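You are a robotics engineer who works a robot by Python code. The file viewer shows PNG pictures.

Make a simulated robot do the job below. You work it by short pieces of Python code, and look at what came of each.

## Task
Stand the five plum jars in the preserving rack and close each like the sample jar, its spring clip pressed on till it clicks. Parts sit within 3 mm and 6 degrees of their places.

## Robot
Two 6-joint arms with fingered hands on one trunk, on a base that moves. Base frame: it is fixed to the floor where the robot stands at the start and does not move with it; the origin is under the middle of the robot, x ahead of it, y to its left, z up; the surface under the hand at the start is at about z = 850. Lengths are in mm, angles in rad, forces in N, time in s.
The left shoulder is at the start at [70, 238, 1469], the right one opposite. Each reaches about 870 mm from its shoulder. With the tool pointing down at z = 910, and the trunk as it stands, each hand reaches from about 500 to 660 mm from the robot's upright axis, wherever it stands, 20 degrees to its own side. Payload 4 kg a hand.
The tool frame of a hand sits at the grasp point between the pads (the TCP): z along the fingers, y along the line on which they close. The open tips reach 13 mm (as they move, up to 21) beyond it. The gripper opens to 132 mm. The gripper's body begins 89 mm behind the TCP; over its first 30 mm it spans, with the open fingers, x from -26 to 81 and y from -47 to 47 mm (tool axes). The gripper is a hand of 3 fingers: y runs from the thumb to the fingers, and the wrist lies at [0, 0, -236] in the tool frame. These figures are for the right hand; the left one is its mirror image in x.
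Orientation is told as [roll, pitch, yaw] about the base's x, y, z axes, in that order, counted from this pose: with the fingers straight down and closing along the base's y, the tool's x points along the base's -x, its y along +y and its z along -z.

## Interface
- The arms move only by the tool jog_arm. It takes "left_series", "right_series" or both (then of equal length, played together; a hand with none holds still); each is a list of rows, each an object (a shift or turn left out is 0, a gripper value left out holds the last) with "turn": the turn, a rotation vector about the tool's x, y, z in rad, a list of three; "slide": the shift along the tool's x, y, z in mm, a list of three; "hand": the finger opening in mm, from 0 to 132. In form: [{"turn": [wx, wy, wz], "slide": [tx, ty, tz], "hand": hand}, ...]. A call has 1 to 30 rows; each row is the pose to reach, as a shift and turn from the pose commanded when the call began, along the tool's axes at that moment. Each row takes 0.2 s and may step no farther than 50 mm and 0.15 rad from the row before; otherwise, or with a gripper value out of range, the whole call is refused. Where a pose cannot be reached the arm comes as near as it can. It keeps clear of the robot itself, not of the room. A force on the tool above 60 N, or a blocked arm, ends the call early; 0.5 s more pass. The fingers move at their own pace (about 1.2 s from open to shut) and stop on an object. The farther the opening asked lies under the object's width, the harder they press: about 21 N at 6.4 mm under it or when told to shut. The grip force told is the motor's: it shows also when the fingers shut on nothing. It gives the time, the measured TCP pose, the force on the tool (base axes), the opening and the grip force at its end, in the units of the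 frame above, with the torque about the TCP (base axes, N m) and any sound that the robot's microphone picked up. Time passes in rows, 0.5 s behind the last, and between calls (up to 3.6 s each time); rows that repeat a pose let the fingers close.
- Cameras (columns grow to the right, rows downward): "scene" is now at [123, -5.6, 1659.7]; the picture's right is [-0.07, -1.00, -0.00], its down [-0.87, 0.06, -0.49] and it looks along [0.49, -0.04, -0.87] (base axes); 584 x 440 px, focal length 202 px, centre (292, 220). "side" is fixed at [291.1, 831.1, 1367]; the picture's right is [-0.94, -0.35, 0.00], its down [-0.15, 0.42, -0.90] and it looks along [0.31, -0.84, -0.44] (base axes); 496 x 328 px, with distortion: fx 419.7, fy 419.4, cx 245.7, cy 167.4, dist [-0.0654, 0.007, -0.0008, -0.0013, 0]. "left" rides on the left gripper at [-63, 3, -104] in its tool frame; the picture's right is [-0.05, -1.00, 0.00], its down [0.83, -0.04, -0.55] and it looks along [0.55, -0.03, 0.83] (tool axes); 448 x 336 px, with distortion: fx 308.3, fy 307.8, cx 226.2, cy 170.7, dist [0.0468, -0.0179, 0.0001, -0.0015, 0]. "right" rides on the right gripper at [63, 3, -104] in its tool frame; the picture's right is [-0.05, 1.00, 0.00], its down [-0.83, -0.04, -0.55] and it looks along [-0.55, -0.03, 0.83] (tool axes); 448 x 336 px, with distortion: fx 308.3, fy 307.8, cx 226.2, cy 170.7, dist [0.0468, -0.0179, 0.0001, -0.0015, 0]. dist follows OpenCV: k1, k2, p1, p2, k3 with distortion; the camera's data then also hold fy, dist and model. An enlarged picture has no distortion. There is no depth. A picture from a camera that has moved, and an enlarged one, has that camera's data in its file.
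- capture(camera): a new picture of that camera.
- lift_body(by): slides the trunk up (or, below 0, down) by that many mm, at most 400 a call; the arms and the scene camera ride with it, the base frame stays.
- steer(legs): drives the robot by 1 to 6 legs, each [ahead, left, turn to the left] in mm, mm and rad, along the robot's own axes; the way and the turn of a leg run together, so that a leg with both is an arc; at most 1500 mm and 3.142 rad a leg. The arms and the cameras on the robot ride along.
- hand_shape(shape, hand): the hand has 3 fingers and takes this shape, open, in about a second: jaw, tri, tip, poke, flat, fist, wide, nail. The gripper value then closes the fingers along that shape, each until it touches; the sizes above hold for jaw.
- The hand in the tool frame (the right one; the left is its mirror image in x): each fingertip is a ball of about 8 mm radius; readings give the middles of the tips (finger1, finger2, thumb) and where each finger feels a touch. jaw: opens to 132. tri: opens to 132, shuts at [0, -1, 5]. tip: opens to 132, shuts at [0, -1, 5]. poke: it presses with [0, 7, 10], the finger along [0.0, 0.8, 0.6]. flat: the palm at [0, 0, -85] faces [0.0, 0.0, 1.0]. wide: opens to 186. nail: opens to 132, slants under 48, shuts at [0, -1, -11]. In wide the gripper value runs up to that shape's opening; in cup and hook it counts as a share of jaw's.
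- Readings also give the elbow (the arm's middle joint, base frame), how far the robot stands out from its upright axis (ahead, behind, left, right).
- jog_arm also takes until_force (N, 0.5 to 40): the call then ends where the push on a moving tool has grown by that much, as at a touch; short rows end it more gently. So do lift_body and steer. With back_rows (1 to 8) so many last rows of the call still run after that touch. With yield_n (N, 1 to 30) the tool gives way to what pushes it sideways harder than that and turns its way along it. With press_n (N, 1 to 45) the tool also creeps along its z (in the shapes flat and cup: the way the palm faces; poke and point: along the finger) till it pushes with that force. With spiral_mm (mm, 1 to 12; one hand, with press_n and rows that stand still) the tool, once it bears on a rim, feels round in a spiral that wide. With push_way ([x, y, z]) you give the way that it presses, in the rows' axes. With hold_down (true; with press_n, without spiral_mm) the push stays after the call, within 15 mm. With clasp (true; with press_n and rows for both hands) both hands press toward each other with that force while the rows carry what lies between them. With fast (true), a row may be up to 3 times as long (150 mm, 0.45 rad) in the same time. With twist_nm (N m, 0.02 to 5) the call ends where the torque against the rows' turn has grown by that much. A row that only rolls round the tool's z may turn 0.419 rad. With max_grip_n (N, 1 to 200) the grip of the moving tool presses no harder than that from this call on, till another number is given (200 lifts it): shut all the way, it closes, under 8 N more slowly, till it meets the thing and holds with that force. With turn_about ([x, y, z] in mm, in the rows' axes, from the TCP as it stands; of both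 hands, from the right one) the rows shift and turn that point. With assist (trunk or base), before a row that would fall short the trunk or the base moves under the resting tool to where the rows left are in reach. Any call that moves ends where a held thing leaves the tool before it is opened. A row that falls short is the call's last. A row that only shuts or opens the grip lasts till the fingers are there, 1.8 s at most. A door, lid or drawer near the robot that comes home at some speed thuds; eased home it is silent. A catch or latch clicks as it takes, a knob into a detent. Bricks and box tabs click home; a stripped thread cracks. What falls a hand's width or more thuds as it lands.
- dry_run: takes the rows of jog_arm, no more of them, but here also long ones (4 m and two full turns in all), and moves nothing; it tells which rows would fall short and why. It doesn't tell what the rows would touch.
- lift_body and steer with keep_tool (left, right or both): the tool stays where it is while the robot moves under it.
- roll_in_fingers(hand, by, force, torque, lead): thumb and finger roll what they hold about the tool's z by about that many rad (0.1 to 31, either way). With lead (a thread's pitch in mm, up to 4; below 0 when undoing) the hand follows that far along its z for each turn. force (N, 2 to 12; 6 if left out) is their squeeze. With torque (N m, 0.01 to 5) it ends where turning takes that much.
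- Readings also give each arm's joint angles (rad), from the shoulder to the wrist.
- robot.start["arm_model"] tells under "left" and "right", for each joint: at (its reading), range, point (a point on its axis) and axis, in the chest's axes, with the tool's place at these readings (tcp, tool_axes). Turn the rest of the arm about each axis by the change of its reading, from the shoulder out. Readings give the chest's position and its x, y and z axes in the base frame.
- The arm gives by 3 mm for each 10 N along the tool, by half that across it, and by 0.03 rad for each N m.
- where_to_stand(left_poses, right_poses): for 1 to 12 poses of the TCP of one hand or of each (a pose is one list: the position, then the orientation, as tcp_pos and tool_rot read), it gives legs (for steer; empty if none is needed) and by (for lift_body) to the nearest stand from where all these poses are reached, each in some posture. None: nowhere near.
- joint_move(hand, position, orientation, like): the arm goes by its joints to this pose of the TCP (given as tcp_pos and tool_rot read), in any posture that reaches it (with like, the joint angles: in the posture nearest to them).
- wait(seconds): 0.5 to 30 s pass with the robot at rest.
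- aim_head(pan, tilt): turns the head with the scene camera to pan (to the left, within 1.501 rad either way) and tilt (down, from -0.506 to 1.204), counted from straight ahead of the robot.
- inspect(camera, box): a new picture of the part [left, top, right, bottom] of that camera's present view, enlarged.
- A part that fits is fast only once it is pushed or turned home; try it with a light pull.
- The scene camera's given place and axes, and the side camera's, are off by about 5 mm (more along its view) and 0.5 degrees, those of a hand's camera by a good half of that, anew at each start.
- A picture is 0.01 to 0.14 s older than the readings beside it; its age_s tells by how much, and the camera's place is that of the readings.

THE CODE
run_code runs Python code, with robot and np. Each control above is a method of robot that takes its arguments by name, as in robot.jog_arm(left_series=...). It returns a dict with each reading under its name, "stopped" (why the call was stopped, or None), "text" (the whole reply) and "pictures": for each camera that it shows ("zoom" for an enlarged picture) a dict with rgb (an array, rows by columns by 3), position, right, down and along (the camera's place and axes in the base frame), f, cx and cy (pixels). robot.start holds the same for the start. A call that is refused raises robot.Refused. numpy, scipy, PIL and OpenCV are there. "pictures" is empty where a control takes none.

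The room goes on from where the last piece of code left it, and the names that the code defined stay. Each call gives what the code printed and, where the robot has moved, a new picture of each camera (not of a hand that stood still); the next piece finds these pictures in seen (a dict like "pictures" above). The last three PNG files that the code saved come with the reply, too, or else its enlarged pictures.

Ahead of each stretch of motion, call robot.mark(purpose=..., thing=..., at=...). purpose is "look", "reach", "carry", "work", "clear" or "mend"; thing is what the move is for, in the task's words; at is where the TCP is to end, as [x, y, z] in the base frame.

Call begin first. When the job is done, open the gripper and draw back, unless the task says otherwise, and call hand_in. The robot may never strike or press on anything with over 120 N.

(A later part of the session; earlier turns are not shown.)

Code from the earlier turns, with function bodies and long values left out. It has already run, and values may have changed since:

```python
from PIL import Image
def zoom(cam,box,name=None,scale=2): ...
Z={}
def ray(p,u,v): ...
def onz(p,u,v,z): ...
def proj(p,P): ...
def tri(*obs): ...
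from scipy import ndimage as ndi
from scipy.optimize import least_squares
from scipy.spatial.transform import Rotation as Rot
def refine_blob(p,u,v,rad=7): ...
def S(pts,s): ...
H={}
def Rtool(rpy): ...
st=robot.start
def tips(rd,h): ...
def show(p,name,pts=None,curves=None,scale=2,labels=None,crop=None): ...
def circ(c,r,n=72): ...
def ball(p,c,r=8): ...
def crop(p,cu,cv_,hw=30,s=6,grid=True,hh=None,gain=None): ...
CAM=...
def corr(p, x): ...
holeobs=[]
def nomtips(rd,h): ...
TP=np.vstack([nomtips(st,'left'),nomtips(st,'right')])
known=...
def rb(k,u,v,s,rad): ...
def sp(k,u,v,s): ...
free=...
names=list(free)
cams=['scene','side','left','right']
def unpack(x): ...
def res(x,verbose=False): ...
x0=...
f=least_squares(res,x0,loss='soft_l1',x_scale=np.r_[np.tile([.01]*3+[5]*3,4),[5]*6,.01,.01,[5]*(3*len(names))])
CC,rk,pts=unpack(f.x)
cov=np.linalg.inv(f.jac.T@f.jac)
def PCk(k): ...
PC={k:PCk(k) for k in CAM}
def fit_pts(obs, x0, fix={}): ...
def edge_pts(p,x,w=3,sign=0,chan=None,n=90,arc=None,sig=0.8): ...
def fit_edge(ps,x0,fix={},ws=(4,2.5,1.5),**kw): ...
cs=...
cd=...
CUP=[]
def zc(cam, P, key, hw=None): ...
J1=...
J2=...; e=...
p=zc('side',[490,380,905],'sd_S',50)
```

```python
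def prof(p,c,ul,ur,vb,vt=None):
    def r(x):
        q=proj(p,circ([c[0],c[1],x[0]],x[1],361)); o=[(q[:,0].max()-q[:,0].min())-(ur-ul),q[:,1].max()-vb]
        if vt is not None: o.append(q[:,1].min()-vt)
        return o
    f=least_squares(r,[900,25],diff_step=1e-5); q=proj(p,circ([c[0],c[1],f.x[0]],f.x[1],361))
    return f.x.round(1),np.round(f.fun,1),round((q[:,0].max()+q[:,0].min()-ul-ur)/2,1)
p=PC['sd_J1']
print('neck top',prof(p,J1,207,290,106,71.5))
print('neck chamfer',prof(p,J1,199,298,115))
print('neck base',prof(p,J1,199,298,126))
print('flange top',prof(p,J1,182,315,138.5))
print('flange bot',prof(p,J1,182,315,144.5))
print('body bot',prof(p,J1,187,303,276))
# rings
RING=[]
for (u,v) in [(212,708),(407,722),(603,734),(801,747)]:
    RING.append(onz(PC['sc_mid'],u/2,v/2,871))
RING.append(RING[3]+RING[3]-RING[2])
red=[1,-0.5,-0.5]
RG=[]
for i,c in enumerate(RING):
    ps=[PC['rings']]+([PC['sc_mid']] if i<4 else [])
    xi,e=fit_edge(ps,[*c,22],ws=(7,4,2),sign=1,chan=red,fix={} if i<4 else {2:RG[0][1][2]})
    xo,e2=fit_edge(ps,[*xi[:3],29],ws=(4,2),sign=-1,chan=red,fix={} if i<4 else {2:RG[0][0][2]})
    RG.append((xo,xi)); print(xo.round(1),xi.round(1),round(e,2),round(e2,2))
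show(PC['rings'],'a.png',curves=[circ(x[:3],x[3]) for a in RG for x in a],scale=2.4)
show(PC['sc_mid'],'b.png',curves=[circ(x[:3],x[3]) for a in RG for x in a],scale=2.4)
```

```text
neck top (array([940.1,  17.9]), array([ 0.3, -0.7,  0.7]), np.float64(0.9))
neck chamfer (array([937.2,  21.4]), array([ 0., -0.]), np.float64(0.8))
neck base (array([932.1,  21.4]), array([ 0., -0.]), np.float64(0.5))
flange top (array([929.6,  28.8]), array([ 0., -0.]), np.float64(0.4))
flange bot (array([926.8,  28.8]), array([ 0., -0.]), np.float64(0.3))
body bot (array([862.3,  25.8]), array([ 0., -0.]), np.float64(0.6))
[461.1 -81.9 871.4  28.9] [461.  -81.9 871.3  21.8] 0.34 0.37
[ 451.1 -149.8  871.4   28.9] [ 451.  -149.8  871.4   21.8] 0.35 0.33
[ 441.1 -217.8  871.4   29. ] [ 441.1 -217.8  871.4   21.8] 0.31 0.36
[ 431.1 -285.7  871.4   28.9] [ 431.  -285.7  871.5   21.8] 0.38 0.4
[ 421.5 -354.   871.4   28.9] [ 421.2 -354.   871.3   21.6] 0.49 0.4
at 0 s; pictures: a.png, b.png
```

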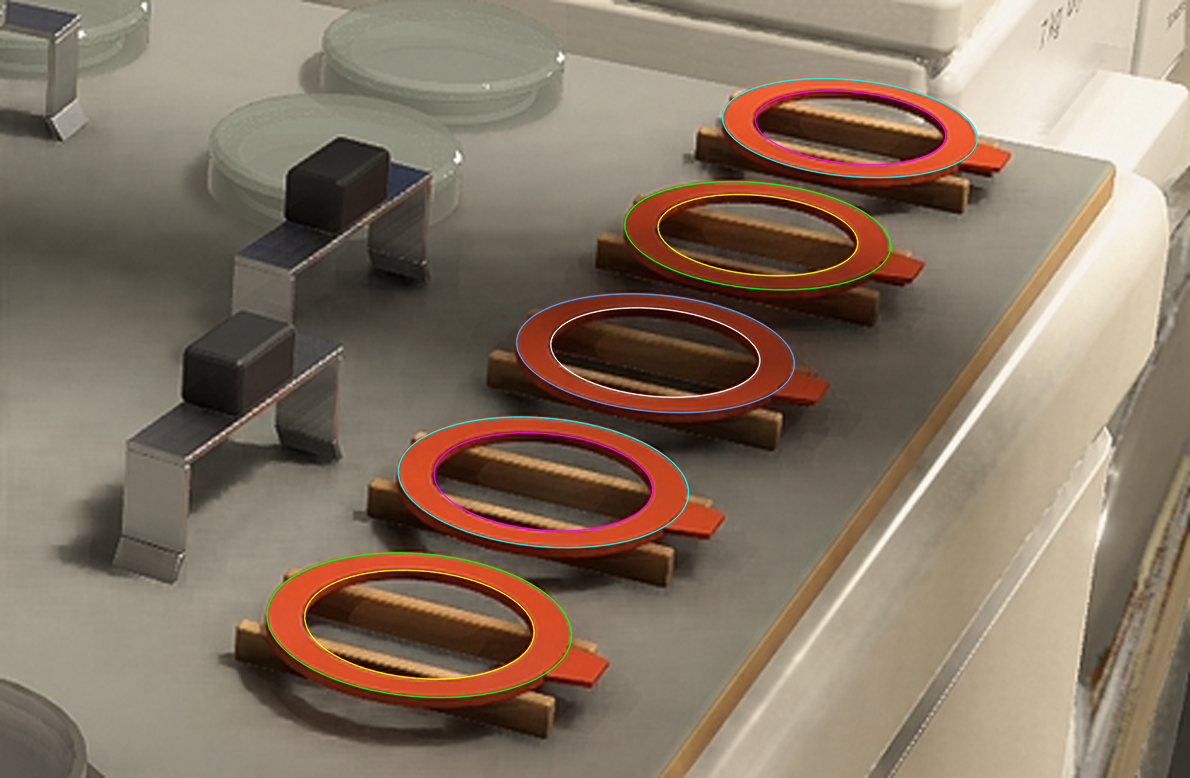

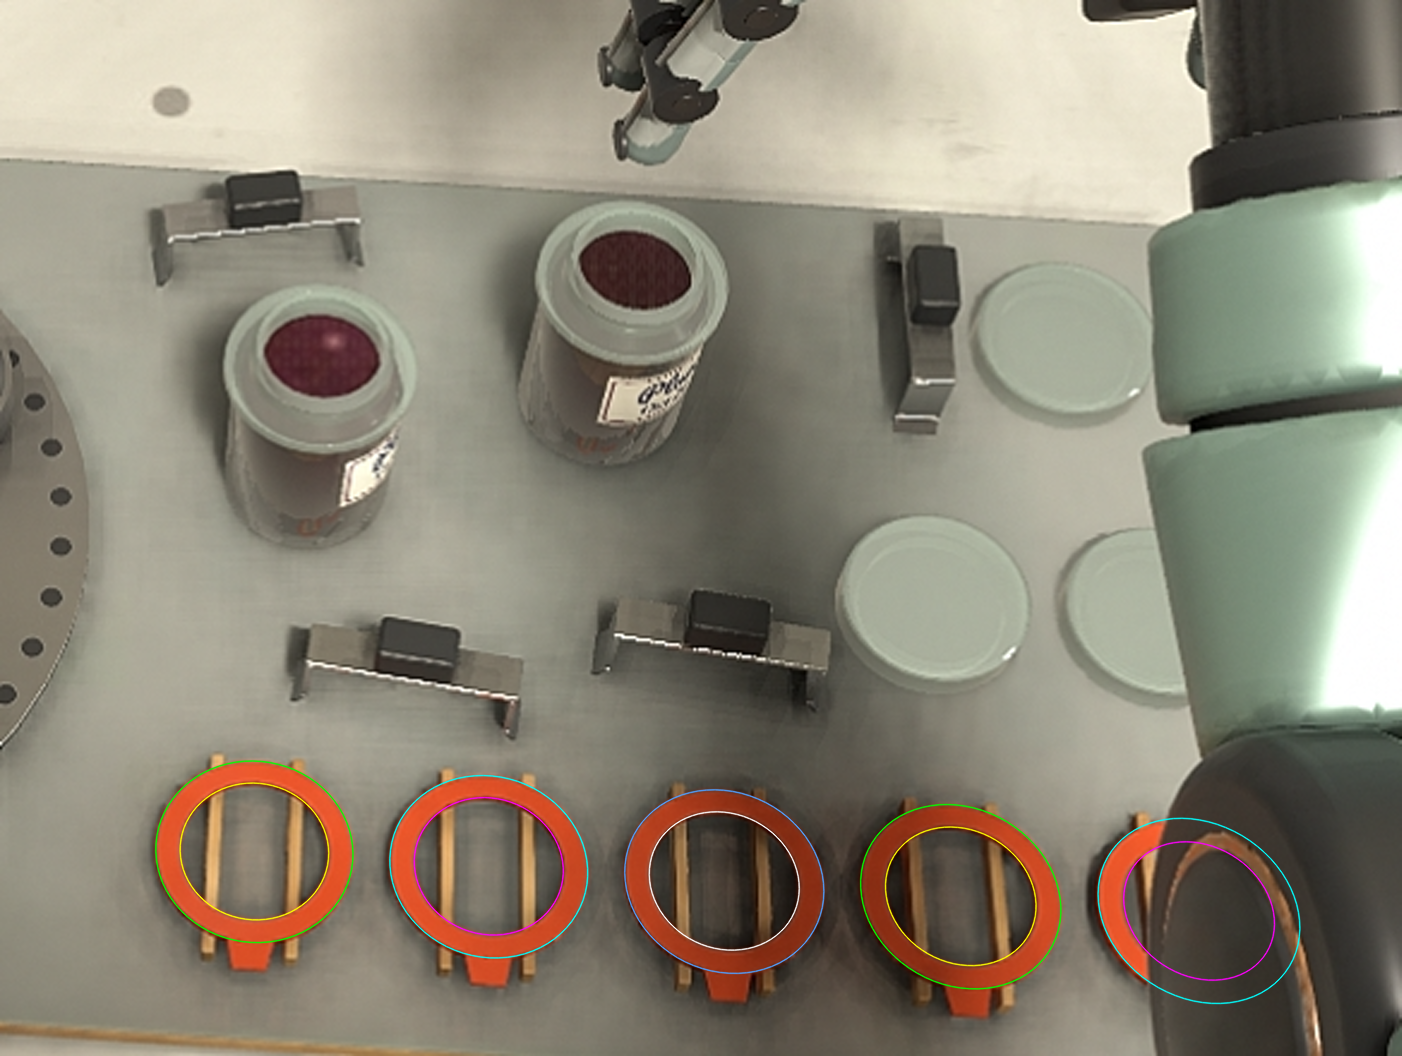

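```python
JAR={'J1':J1[:2],'J2':J2[:2]}
# left jars: flange lower outline in side view (near half = flange bottom, far half = flange top)
for n,pts_,body in (('J3',[(734,152),(971,130),(853,216)],None),('J4',[(135,235),(394,205),(265,302)],None),('J5',[(400,375),(668,355),(535,457)],None)):
    a=np.array(S(pts_,2.3)); c=onz(PC['sd_left'],*(a[0]+a[1])/2,928.2)
    def r(x):
        q=proj(PC['sd_left'],circ([x[0],x[1],928.2],28.8,361)); q2=proj(PC['sd_left'],circ([x[0],x[1],926.8],28.8,361))
        return [q[:,0].min()-a[0,0],q[:,0].max()-a[1,0],q2[:,1].max()-a[2,1]]
    f=least_squares(r,c[:2],diff_step=1e-5); JAR[n]=f.x; print(n,f.x.round(1),f.fun.round(2))
def jarcurves(c,z0=860.0):
    d=z0-860
    return [circ([*c,940.1+d],17.9),circ([*c,937.2+d],21.4),circ([*c,929.6+d],28.8),circ([*c,926.8+d],28.8),circ([*c,862.3+d],25.8)]
cur=[c for n in JAR for c in jarcurves(JAR[n])+[np.zeros((2,3))]]
Z['l_left']=zoom('left',[0,0,224,168]);CAM['l_left']='left';PC['l_left']=PCk('l_left')
show(PC['sd_left'],'a.png',curves=cur,scale=2.4)
show(PC['l_left'],'b.png',curves=cur,scale=2.4)
show(PC['sc_left'],'c.png',curves=cur,scale=2,crop=(200,0,800,700))
```

```text
J3 [612.7 266.7] [ 0.03 -0.03  0.  ]
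J4 [726.5 345.1] [ 0.79 -0.8   0.09]
J5 [637.9 368.4] [ 0.05 -0.05  0.01]
at 0 s; pictures: a.png, b.png, c.png
```

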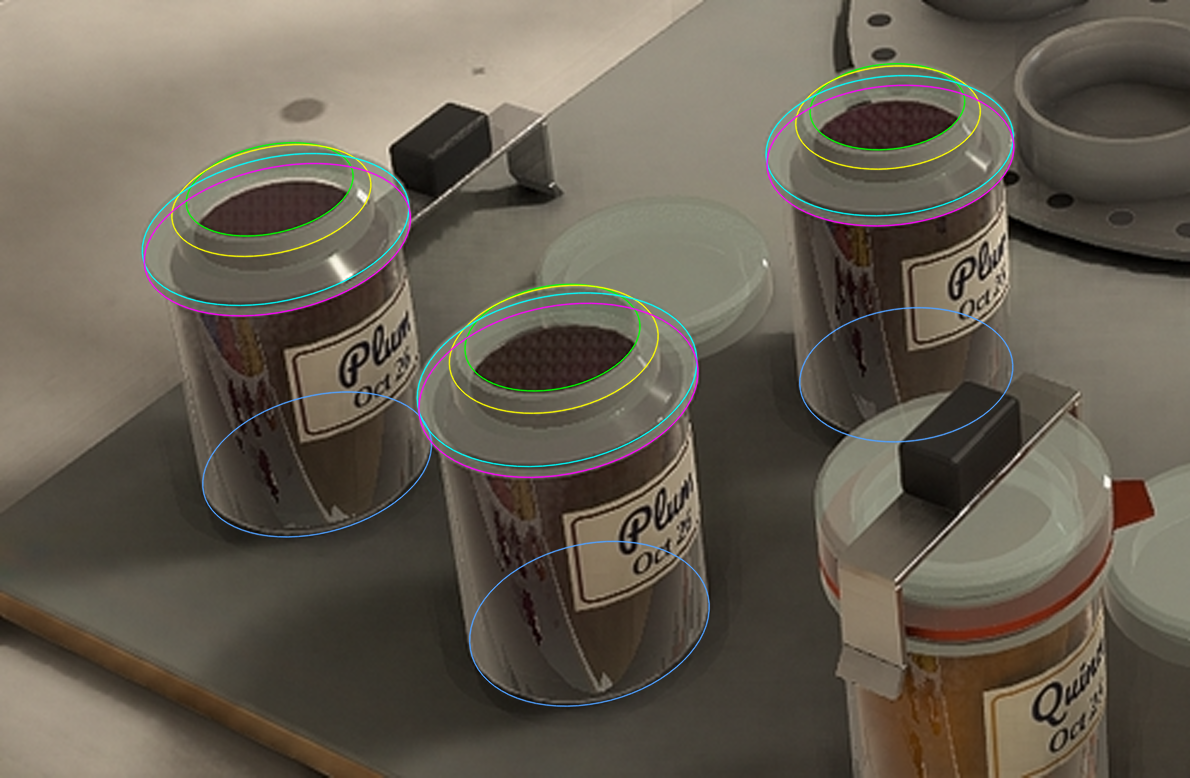

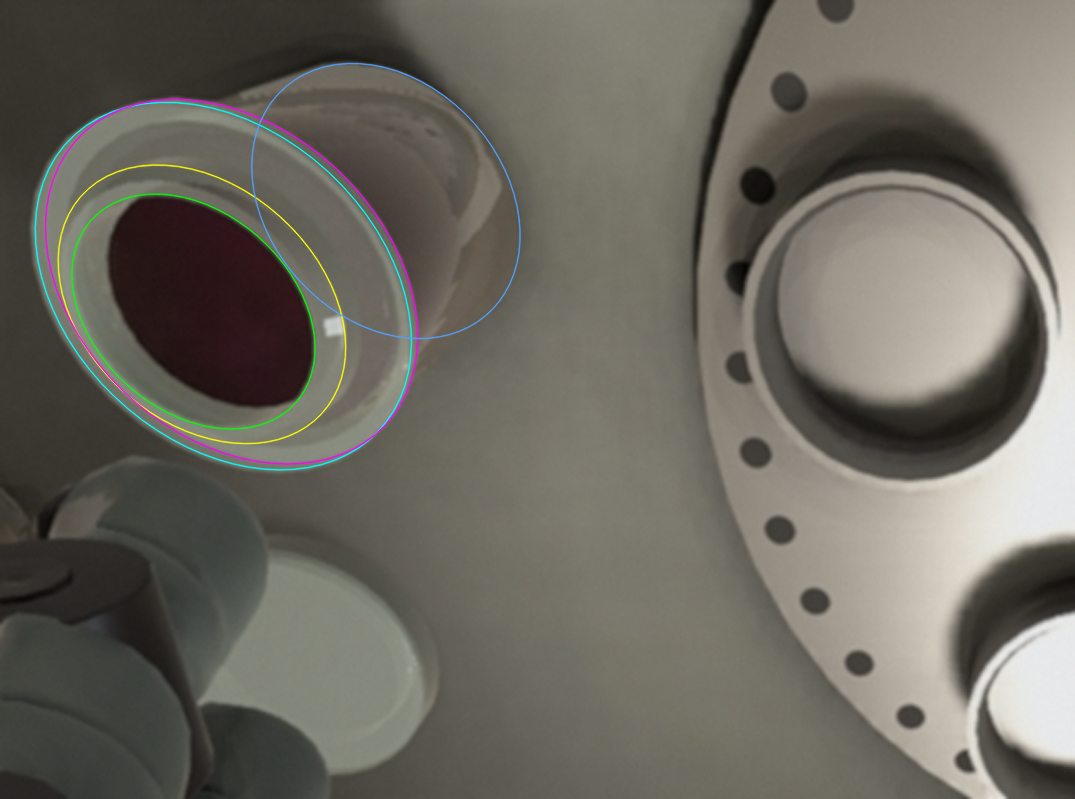

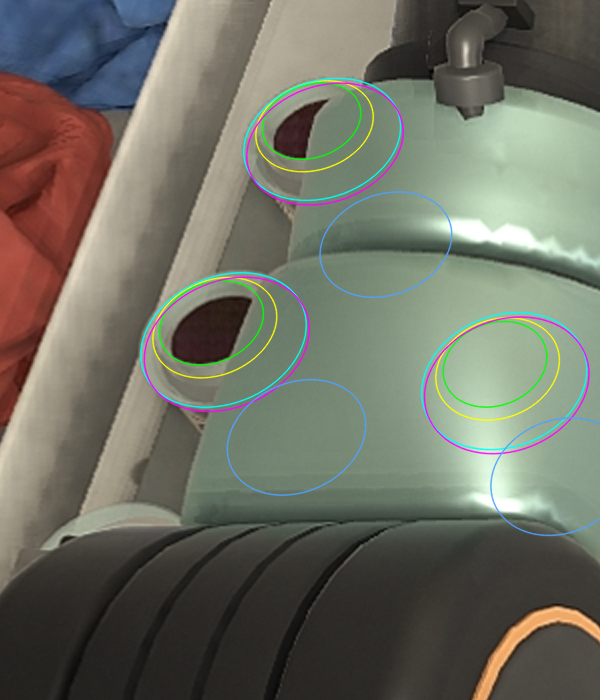

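```python
p=PC['samp']
def locate(p,ul,ur,vb,z,r_):
    c=onz(p,(ul+ur)/2,vb-(ur-ul)*.3,z)
    def r(x):
        q=proj(p,circ([x[0],x[1],z],r_,361)); return [q[:,0].min()-ul,q[:,0].max()-ur,q[:,1].max()-vb]
    f=least_squares(r,c[:2],diff_step=1e-5); return f.x,f.fun.round(2)
SM,e=locate(p,332/2,598/2,588/2,862.3,25.8); print(SM,e)
p=zc('side',[SM[0],SM[1],935],'sd_S')
Image.fromarray(crop(p,248,150,hw=150,hh=140,s=4,gain=1)).save('a.png')
show(p,'b.png',curves=jarcurves(SM),scale=2.5)
p=zc('side',[515,-190,875],'sd_c23')
Image.fromarray(crop(p,248,162,hw=150,hh=150,s=4,gain=1)).save('c.png')
```

```text
[535.35459282 383.30274058] [ 2.32 -2.34  0.2 ]
at 0 s; pictures: a.png, b.png, c.png
```

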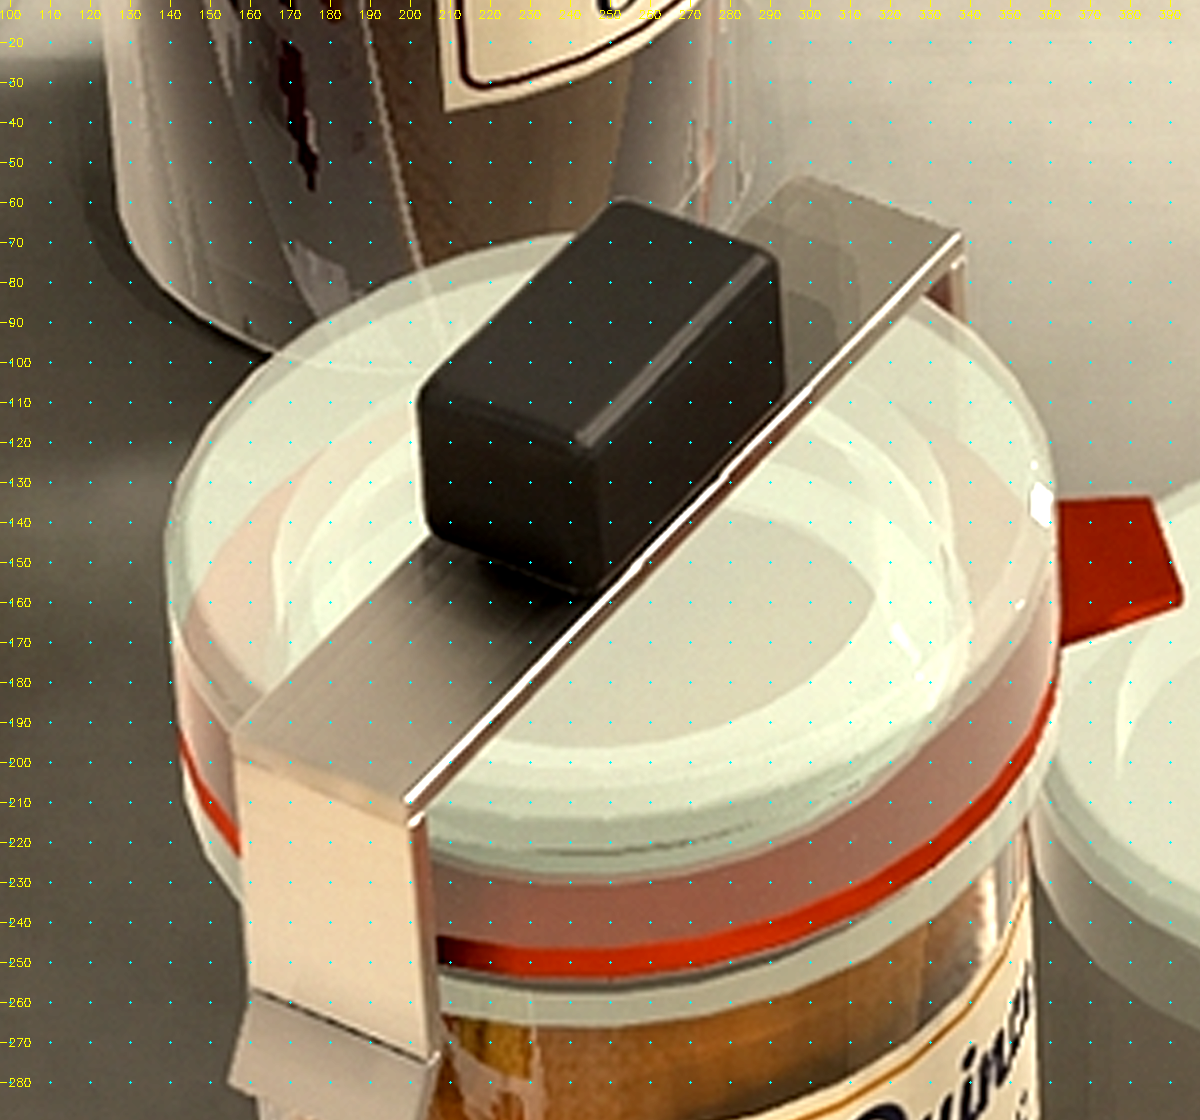

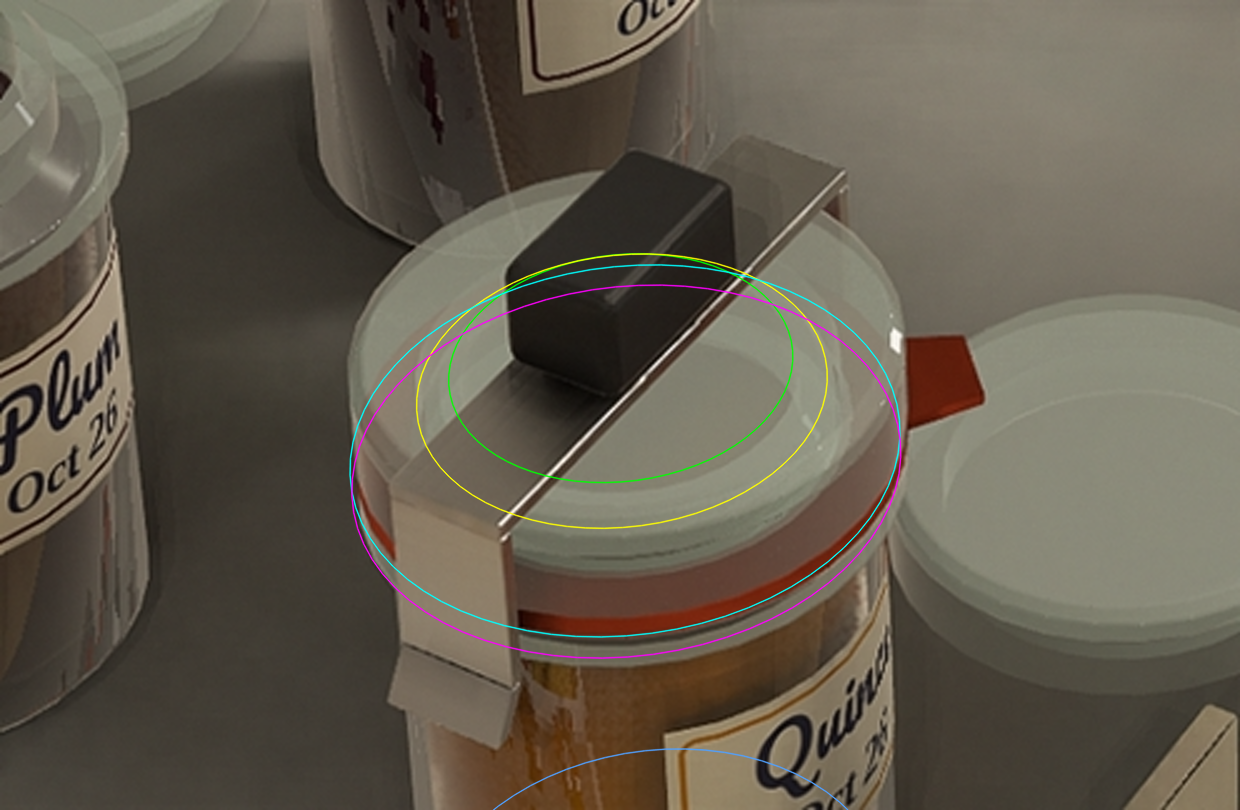

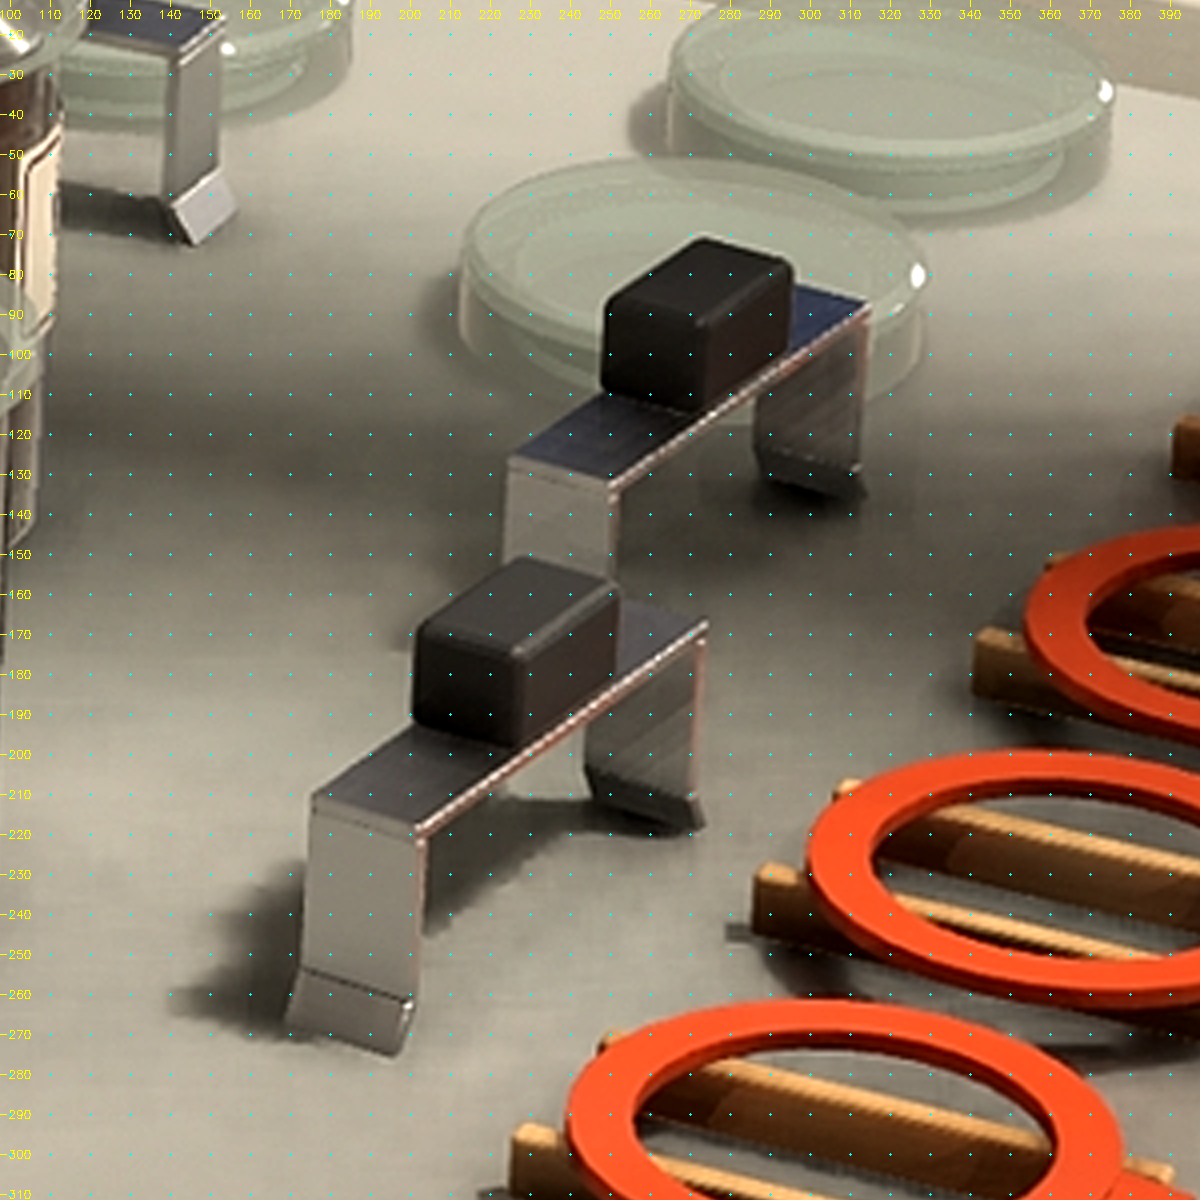

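```python
p=PC['sd_S']
SM,e=locate(p,142.5,362,266,926.8,29.0); print(SM,e)
def zfor(p,c,r_,v,top=False):
    from scipy.optimize import brentq
    g=lambda z:(proj(p,circ([c[0],c[1],z],r_,361))[:,1].min() if top else proj(p,circ([c[0],c[1],z],r_,361))[:,1].max())-v
    return round(brentq(g,800,1000),1)
print('flange top',zfor(p,SM,29,257),'ring bot',zfor(p,SM,29,254.5),'ring top',zfor(p,SM,29,246.5),'lid top(r29)',zfor(p,SM,29,67,True),'(r27.5)',zfor(p,SM,27.5,67,True))
cs_=[(155.5,193),(199,210),(338,67.5),(296,52.5)]
for z in (944,945,946,947,948):
    P=np.array([onz(p,u,v,z) for u,v in cs_]); print(z,P.mean(0).round(1),np.linalg.norm(P[1]-P[2]).round(1),np.linalg.norm(P[1]-P[0]).round(1),np.degrees(np.arctan2(*(P[1]-P[2])[1::-1])).round(1))
tab=(onz(p,385,134,932.5)+onz(p,393,158,932.5))/2; print('tab',tab,np.degrees(np.arctan2(*(tab[:2]-SM)[::-1])),np.linalg.norm(tab[:2]-SM))
# label
def oncyl(p,u,v,c,r_):
    o,d=ray(p,u,v); a=d[:2]@d[:2]; b=2*d[:2]@(o[:2]-c); cc=(o[:2]-c)@(o[:2]-c)-r_*r_
    t=(-b-np.sqrt(b*b-4*a*cc))/(2*a); P=o+t*d; return round(np.degrees(np.arctan2(P[1]-c[1],P[0]-c[0]))%360,1),P[2].round(1)
print('label left edge: sample',oncyl(PC['samp'],471/2,388/2,SM,26.2))
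for n,(u,v) in (('J3',(864,248)),('J4',(272,335)),('J5',(540,492))): print(n,oncyl(PC['sd_left'],u/2.3,v/2.3,JAR[n],26.2))
print('J1',oncyl(PC['sc_mid'],289/2,386/2,JAR['J1'],26.2),'J2',oncyl(PC['sc_mid'],506/2,313/2,JAR['J2'],26.2))
# lids
L1,e=fit_pts([(PC['sc_mid'],np.array(S([(700,495),(858,503),(775,429),(780,567)],2))),(PC['sd_c23'],np.array([(213.5,73),(329,81),(262,51)])),(PC['r_lids'],np.array(S([(665,182),(503,10),(815,20),(560,135),(770,135)],2.5)))],[520,-290,872,28.5]);print(L1,e)
L3,e=fit_pts([(PC['sc_mid'],np.array(S([(813,280),(885,218),(890,346)],2))),(PC['r_lids'],np.array(S([(298,470),(567,520),(410,370),(455,623)],2.5))),(PC['sd_jars'],np.array(S([(821,170),(720,124)],2.3)))],[620,-350,872,28.5]);print(L3,e)
L2,e=fit_pts([(PC['sc_mid'],np.array(S([(888,505),(955,440),(975,578)],2))),(PC['sd_c23'],np.array([(264.5,30),(376,36),(325,53)])),(PC['r_lids'],np.array(S([(305,145),(135,10),(440,20)],2.5)))],[510,-360,872,28.5]);print(L2,e)
```

```text
[534.3868562  383.92713899] [-0.95  0.95 -0.1 ]
flange top 929.7 ring bot 930.6 ring top 933.2 lid top(r29) 943.4 (r27.5) 944.6
944 [535.8 381.  944. ] 63.7 13.3 81.7
945 [535.2 382.  945. ] 63.6 13.2 81.7
946 [534.6 383.1 946. ] 63.4 13.2 81.7
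947 [534.1 384.1 947. ] 63.3 13.2 81.7
948 [533.5 385.2 948. ] 63.1 13.1 81.7
tab [504.56275498 362.27456215 932.5       ] -144.01999892311213 36.85527230912892
label left edge: sample (np.float64(122.7), np.float64(914.7))
J3 (np.float64(122.0), np.float64(915.0))
J4 (np.float64(126.1), np.float64(914.6))
J5 (np.float64(122.2), np.float64(914.4))
J1 (np.float64(193.9), np.float64(914.2)) J2 (np.float64(160.0), np.float64(914.4))
[ 529.58409723 -300.39119831  871.89648731   28.76307031] 0.9391565860566065
[ 620.46745884 -362.98107393  872.30304604   28.93951367] 0.8877759355169373
[ 520.09041707 -368.90058124  869.93431609   28.81151088] 0.42476071311879277
at 0 s; pictures: none, as the robot has not moved
```

```python
L1,e=fit_pts([(PC['sc_mid'],np.array(S([(700,495),(858,503),(775,429),(780,567)],2))),(PC['sd_c23'],np.array([(213.5,73),(329,81),(262,51)])),(PC['r_lids'],np.array(S([(665,182),(503,10),(815,20),(560,135),(770,135)],2.5)))],[520,-290,871,28.9],fix={2:871,3:28.9});print(L1,e)
L2,e=fit_pts([(PC['sc_mid'],np.array(S([(888,505),(955,440),(975,578)],2))),(PC['sd_c23'],np.array([(264.5,30),(376,36),(325,53)])),(PC['r_lids'],np.array(S([(305,145),(135,10),(440,20)],2.5)))],[510,-360,871,28.9],fix={2:871,3:28.9});print(L2,e)
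L4,e=locate(PC['samp'],596/2,856/2,367/2,860.5,29); print('L4',L4,e)
L5,e=locate(PC['clipL'],606/2,958/2,0,870,29) if 0 else (None,None)
x,e=fit_pts([(PC['clipL'],np.array(S([(607,445),(790,326),(956,420),(680,352),(900,350)],2)))],[690,280,871,28.9],fix={2:871,3:28.9}); L5=x[:2]; print('L5',x,e)
LID={'L1':L1[:2],'L2':L2[:2],'L3':L3[:2],'L4':L4,'L5':L5}
def clip_from(a,b,side):
    a=np.array(a[:2]);b=np.array(b[:2]); d=(b-a)/np.linalg.norm(b-a); n=np.array([-d[1],d[0]])*side
    return np.r_[(a+b)/2+6.6*n,np.arctan2(d[1],d[0])]
CLIP={'C1':clip_from(pts['c1a'],pts['c1b'],-1),'C2':clip_from(pts['c2b'],pts['c2a'],-1),'C3':clip_from(pts['c3b'],pts['c3a'],-1)}
a=onz(PC['r_lids'],*S([(613,405)],2.5)[0],887.5);b=onz(PC['r_lids'],*S([(618,684)],2.5)[0],887.5); print(a,b)
CLIP['C4']=clip_from(a,b,1)
a=onz(PC['clipL'],*S([(621,209)],2)[0],887.5);b=onz(PC['clipL'],*S([(420,367)],2)[0],887.5); d=(b-a)/np.linalg.norm(b-a); b=a+63*d
CLIP['C5']=clip_from(a,b,-1)
for k,v in CLIP.items(): print(k,v[:2].round(1),np.degrees(v[2]).round(1))
def clipcurves(c,zb=887.5,kl=12,kw=6.6,kh=13):
    d=np.array([np.cos(c[2]),np.sin(c[2]),0]); n=np.array([-d[1],d[0],0]); o=np.array([c[0],c[1],zb])
    R=lambda l,w,h:np.array([o+a*l*d+b*w*n+[0,0,h] for a,b in((1,1),(1,-1),(-1,-1),(-1,1),(1,1))])
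    return [R(31.5,6.6,0),R(kl,kw,kh),R(kl,kw,0)]
cur=[c for k in CLIP for c in clipcurves(CLIP[k])]+[circ([*LID[k],871],28.9) for k in LID]
show(PC['sd_c23'],'a.png',curves=cur,scale=2.5)
show(PC['sc_mid'],'b.png',curves=cur,scale=2.4)
show(PC['clipL'],'c.png',curves=cur,scale=2.5)
```

```text
[ 529.68263952 -300.56419831  871.           28.9       ] 1.056482861721049
[ 519.79940601 -368.36399595  871.           28.9       ] 0.7122488717419575
L4 [510.89970015 304.10419996] [-0.92  0.93 -0.09]
L5 [686.73856339 259.76046884 871.          28.9       ] 1.9952429927910547
[ 596.29138136 -317.20964577  887.5       ] [ 658.79538204 -326.29668446  887.5       ]
C1 [ 677.2 -105.7] 92.6
C2 [ 511.  -134.6] 75.1
C3 [ 513.4 -227.2] 75.7
C4 [ 628.5 -315.2] -8.3
C5 [742.7 264.7] 84.2
at 0 s; pictures: a.png, b.png, c.png
```

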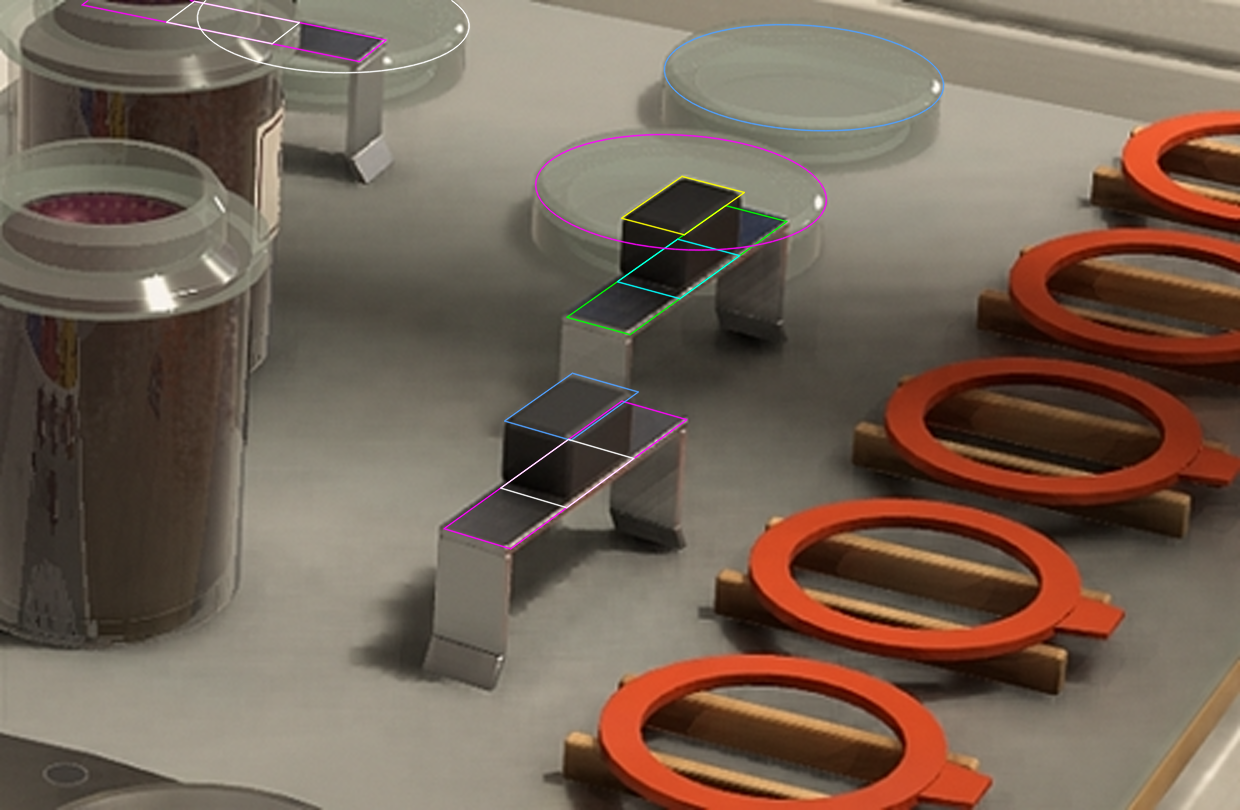

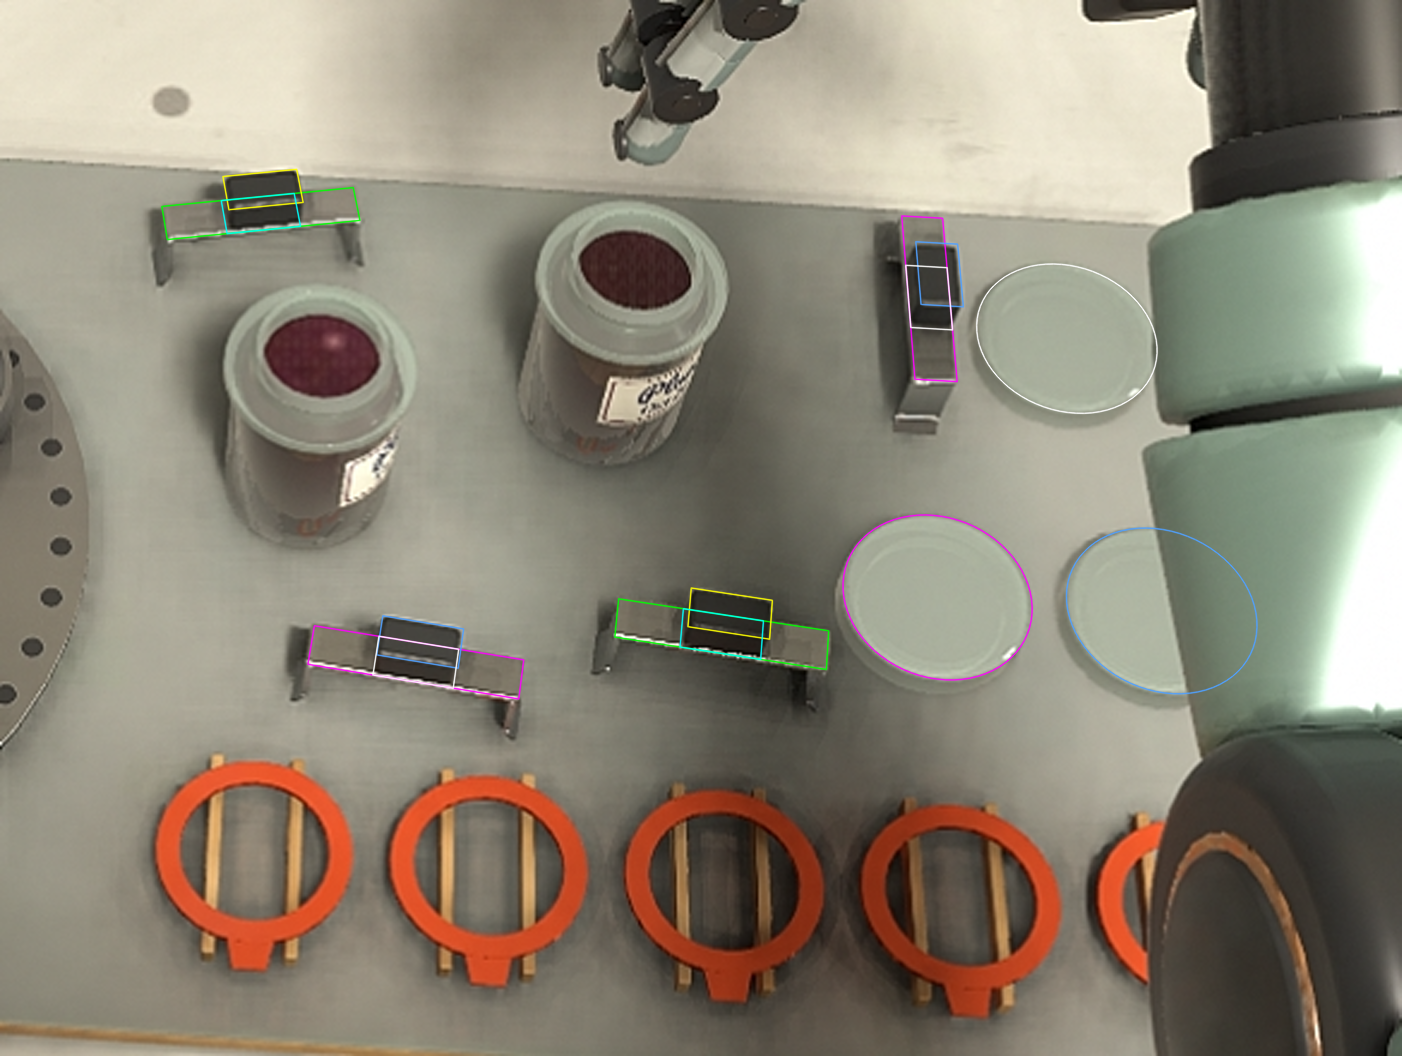

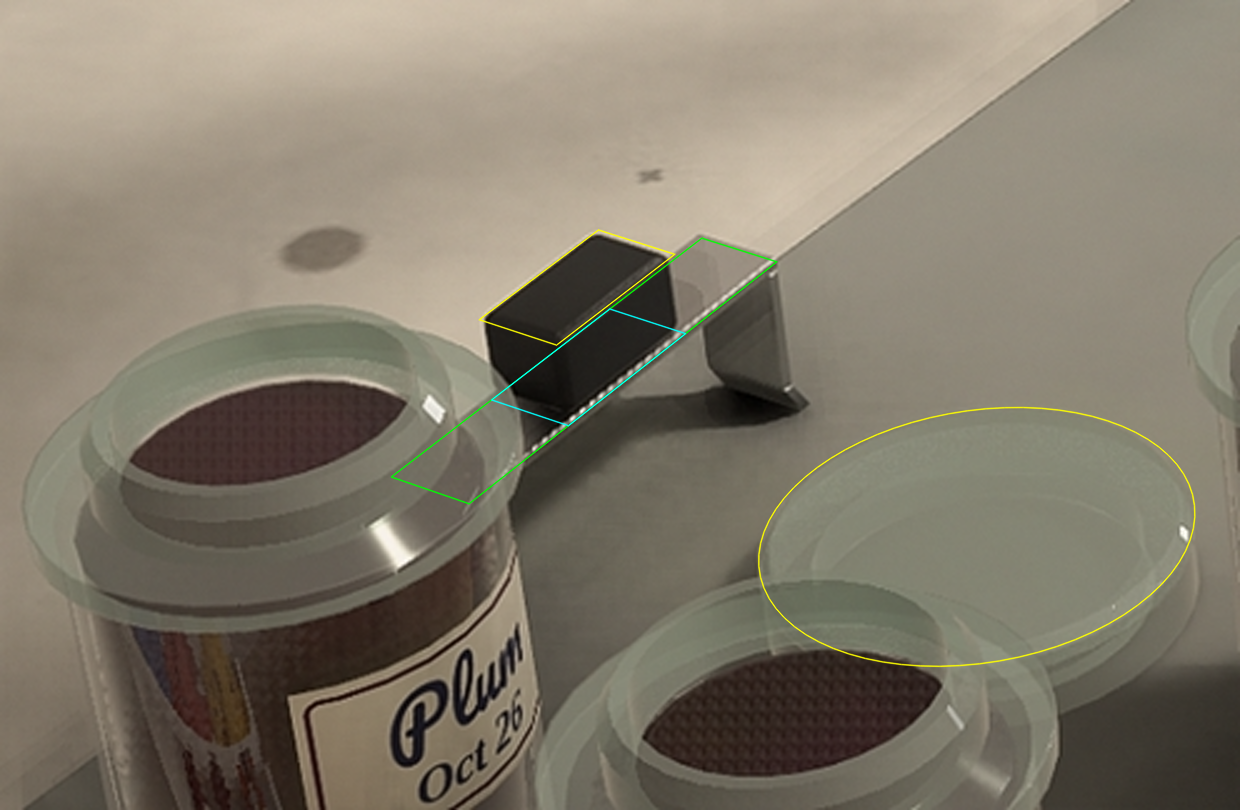

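```python
AM=robot.start['arm_model']
def fk(h,q,links=False):
    m=AM[h]; R=np.eye(3); t=np.zeros(3); P=[]
    for i in range(7):
        p=np.array(m['point'][i]); P.append(R@p+t)
        if i==2: continue
        a=np.array(m['axis'][i]); a=a/np.linalg.norm(a); Ri=Rot.from_rotvec(a*(q[i]-m['at'][i])).as_matrix()
        t=t+R@(p-Ri@p); R=R@Ri
    T=np.array(m['tool_axes']).T
    if links: return R@np.array(m['tcp'])+t,R@T,np.array(P)
    return R@np.array(m['tcp'])+t,R@T
CA=np.array(st['chest axes']).T
def ik(h,pos,Rw,chest,q0=None,CA_=None):
    A=CA if CA_ is None else CA_
    m=AM[h]; pos=A.T@(np.array(pos)-chest); Rw=A.T@Rw; idx=[0,1,3,4,5,6]; rg=np.array(m['range'])[idx]
    q0=np.array(m['at'] if q0 is None else q0,float)
    def full(y): q=np.zeros(7); q[idx]=y; return q
    def r(y):
        p,R=fk(h,full(y)); return np.r_[p-pos,200*Rot.from_matrix(R@Rw.T).as_rotvec()]
    f=least_squares(r,np.clip(q0[idx],rg[:,0]+1e-4,rg[:,1]-1e-4),bounds=(rg[:,0],rg[:,1]),max_nfev=40)
    return full(f.x),np.linalg.norm(f.fun),np.min(np.minimum(f.x-rg[:,0],rg[:,1]-f.x))
ch=np.array(st['chest position'])
for h in('left','right'):
    p,R=fk(h,st[h+'_joint angles']); print(CA@p+ch,st[h+'_tcp_pos'])
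CUPS=[np.r_[rk[:2]+81.6*np.array([np.cos(a),np.sin(a)])] for a in np.radians([9.2,-62.8,-134.8,153.2,81.2])]
print(np.round(CUPS,1))
T={'left':[('J3',*JAR['J3'],920),('J4',*JAR['J4'],920),('J5',*JAR['J5'],920),('L4',*L4,875),('L5',*L5,875),('C5',*CLIP['C5'][:2],900)]+[('cup%d'%i,*CUPS[i],z) for i in (0,3,4) for z in (930,1020)],
'right':[('J1',*JAR['J1'],920),('J2',*JAR['J2'],920),('R1',461,-82,875),('R5',421,-354,875),('R3',441,-218,875),('R3up',441,-218,980),('L3',*LID['L3'],875),('C1',*CLIP['C1'][:2],900)]+[('cup%d'%i,*CUPS[i],z) for i in range(5) for z in (935,990)]}
for dx,dz in ((0,0),(0,-100),(60,-100),(80,-60),(80,-140),(110,-100)):
    print('---',dx,dz)
    for h in T:
        o=[]
        for n,x,y,z in T[h]:
            q,e,mg=ik(h,[x,y,z],Rtool([0,0,0]),ch+[dx,0,dz])
            o.append('%s:%s'%(n,('%.2f/e%.2f'%(mg,q[3]) if e<1 else 'X%d'%e)))
        print(h,' '.join(o))
```

```text
[ 616.92404278  133.94173517 1069.32968018] [617.8, 132.8, 1065.5]
[ 565.17840442 -253.33013151 1089.02049892] [568.0, -254.0, 1084.3]
[[667.3  94.7]
 [624.1   9.1]
 [529.3  23.8]
 [514.  118.5]
 [599.3 162.3]]
--- 0 0
left J3:0.45/e0.59 J4:X67 J5:X15 L4:0.54/e1.12 L5:X53 C5:X80 cup0:X31 cup0:X6 cup3:0.13/e1.26 cup3:0.07/e1.50 cup4:0.27/e0.75 cup4:0.25/e1.09
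right J1:0.19/e0.69 J2:0.36/e0.57 R1:0.05/e1.25 R5:0.52/e1.46 R3:0.35/e1.45 R3up:0.14/e1.77 L3:X20 C1:X46 cup0:X78 cup0:X66 cup1:X24 cup1:X9 cup2:X29 cup2:X42 cup3:X77 cup3:X87 cup4:X100 cup4:X98
--- 0 -100
left J3:0.29/e1.03 J4:X39 J5:0.45/e0.68 L4:0.24/e1.46 L5:X19 C5:X49 cup0:X4 cup0:0.16/e0.63 cup3:0.07/e1.52 cup3:X22 cup4:0.24/e1.12 cup4:0.00/e1.28
right J1:0.15/e1.09 J2:0.29/e1.02 R1:X11 R5:0.24/e1.77 R3:0.16/e1.76 R3up:X29 L3:0.53/e0.68 C1:X15 cup0:X60 cup0:X56 cup1:0.00/e0.03 cup1:X9 cup2:X51 cup2:X59 cup3:X95 cup3:X104 cup4:X98 cup4:X101
--- 60 -100
left J3:0.15/e1.39 J4:X1 J5:0.25/e1.16 L4:0.19/e1.70 L5:0.44/e0.76 C5:X10 cup0:0.12/e0.97 cup0:0.07/e1.15 cup3:X4 cup3:X43 cup4:0.12/e1.45 cup4:X24
right J1:0.08/e1.42 J2:0.16/e1.38 R1:X29 R5:0.30/e1.95 R3:0.14/e1.96 R3up:X28 L3:0.35/e1.14 C1:0.16/e0.81 cup0:X54 cup0:X57 cup1:X29 cup1:X37 cup2:X75 cup2:X84 cup3:X123 cup3:X136 cup4:X109 cup4:X116
--- 80 -60
left J3:0.24/e1.39 J4:0.28/e0.31 J5:0.33/e1.17 L4:0.30/e1.67 L5:0.44/e0.75 C5:X9 cup0:0.12/e0.99 cup0:0.08/e1.21 cup3:X3 cup3:X26 cup4:0.20/e1.45 cup4:X8
right J1:0.08/e1.42 J2:0.24/e1.38 R1:X25 R5:0.41/e1.90 R3:0.27/e1.91 R3up:X10 L3:0.44/e1.12 C1:0.16/e0.82 cup0:X54 cup0:X59 cup1:X30 cup1:X40 cup2:X74 cup2:X84 cup3:X124 cup3:X137 cup4:X110 cup4:X118
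--- 80 -140
left J3:0.01/e1.56 J4:0.33/e0.79 J5:0.11/e1.36 L4:0.06/e1.87 L5:0.29/e1.06 C5:0.43/e0.64 cup0:0.09/e1.19 cup0:X16 cup3:X21 cup3:X73 cup4:X3 cup4:X45
right J1:0.03/e1.59 J2:0.01/e1.56 R1:X42 R5:0.27/e2.11 R3:0.01/e2.12 R3up:X40 L3:0.20/e1.36 C1:0.13/e1.09 cup0:X61 cup0:X66 cup1:X44 cup1:X50 cup2:X89 cup2:X107 cup3:X142 cup3:X151 cup4:X121 cup4:X127
--- 110 -100
left J3:0.08/e1.62 J4:0.34/e0.93 J5:0.17/e1.42 L4:0.18/e1.88 L5:0.33/e1.14 C5:0.42/e0.81 cup0:0.07/e1.28 cup0:X6 cup3:X19 cup3:X58 cup4:0.06/e1.67 cup4:X31
right J1:0.01/e1.64 J2:0.08/e1.61 R1:X42 R5:0.40/e2.09 R3:0.16/e2.11 R3up:X22 L3:0.28/e1.40 C1:0.12/e1.17 cup0:X66 cup0:X74 cup1:X50 cup1:X58 cup2:X92 cup2:X105 cup3:X146 cup3:X157 cup4:X126 cup4:X135
at 0 s; pictures: none, as the robot has not moved
```

```python
for h in AM:
    p,R,P=fk(h,np.zeros(7),True); print(h,P.round(1),p.round(1),R.round(2))
print(robot.where_to_stand(right_poses=[[*JAR['J2'],920,0,0,0],[461,-82,875,0,0,0],[421,-354,875,0,0,0],[*LID['L3'],875,0,0,0],[*CLIP['C1'][:2],900,0,0,0]]+[[*c,950,0,0,0] for c in CUPS]))
print(robot.where_to_stand(left_poses=[[*JAR['J3'],920,0,0,0],[*JAR['J4'],920,0,0,0],[*JAR['J5'],920,0,0,0]]+[[*CUPS[i],z,0,0,0] for i in (0,3,4) for z in (930,1020)]))
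a=zoom('scene',[0,60,292,330],'a.png',2)
b=zoom('scene',[292,60,584,330],'b.png',2)
c=zoom('left',[50,170,350,336],'c.png',2)
```

```text
left [[ 6.520e+01  1.684e+02  6.000e-01]
 [ 6.520e+01  2.382e+02  6.000e-01]
 [ 6.550e+01  2.382e+02 -9.560e+01]
 [ 9.610e+01  2.381e+02 -3.198e+02]
 [ 6.650e+01  2.381e+02 -4.210e+02]
 [ 6.720e+01  2.380e+02 -6.354e+02]
 [ 6.740e+01  2.380e+02 -6.904e+02]] [  68.   237.9 -871.7] [[ 0.  1.  0.]
 [ 1. -0. -0.]
 [-0.  0. -1.]]
right [[  65.2 -167.3    0.7]
 [  65.2 -237.1    0.7]
 [  65.5 -237.2  -95.4]
 [  96.2 -237.3 -319.7]
 [  66.6 -237.3 -420.8]
 [  67.3 -237.3 -635.3]
 [  67.4 -237.4 -690.3]] [  68.1 -237.4 -871.6] [[-0.  1.  0.]
 [ 1.  0. -0.]
 [-0.  0. -1.]]
{'stopped': None, 'text': 'legs: None\nby: None', 'legs': None, 'by': None, 'pictures': {}}
{'stopped': None, 'text': 'legs: [[75.0, 75.0, 0.0], [0.0, 0.0, -0.524]]\nby: 0.0', 'legs': [[75.0, 75.0, 0.0], [0.0, 0.0, -0.524]], 'by': 0.0, 'pictures': {}}
at 0 s; pictures: scene, side, a.png, b.png, c.png
```

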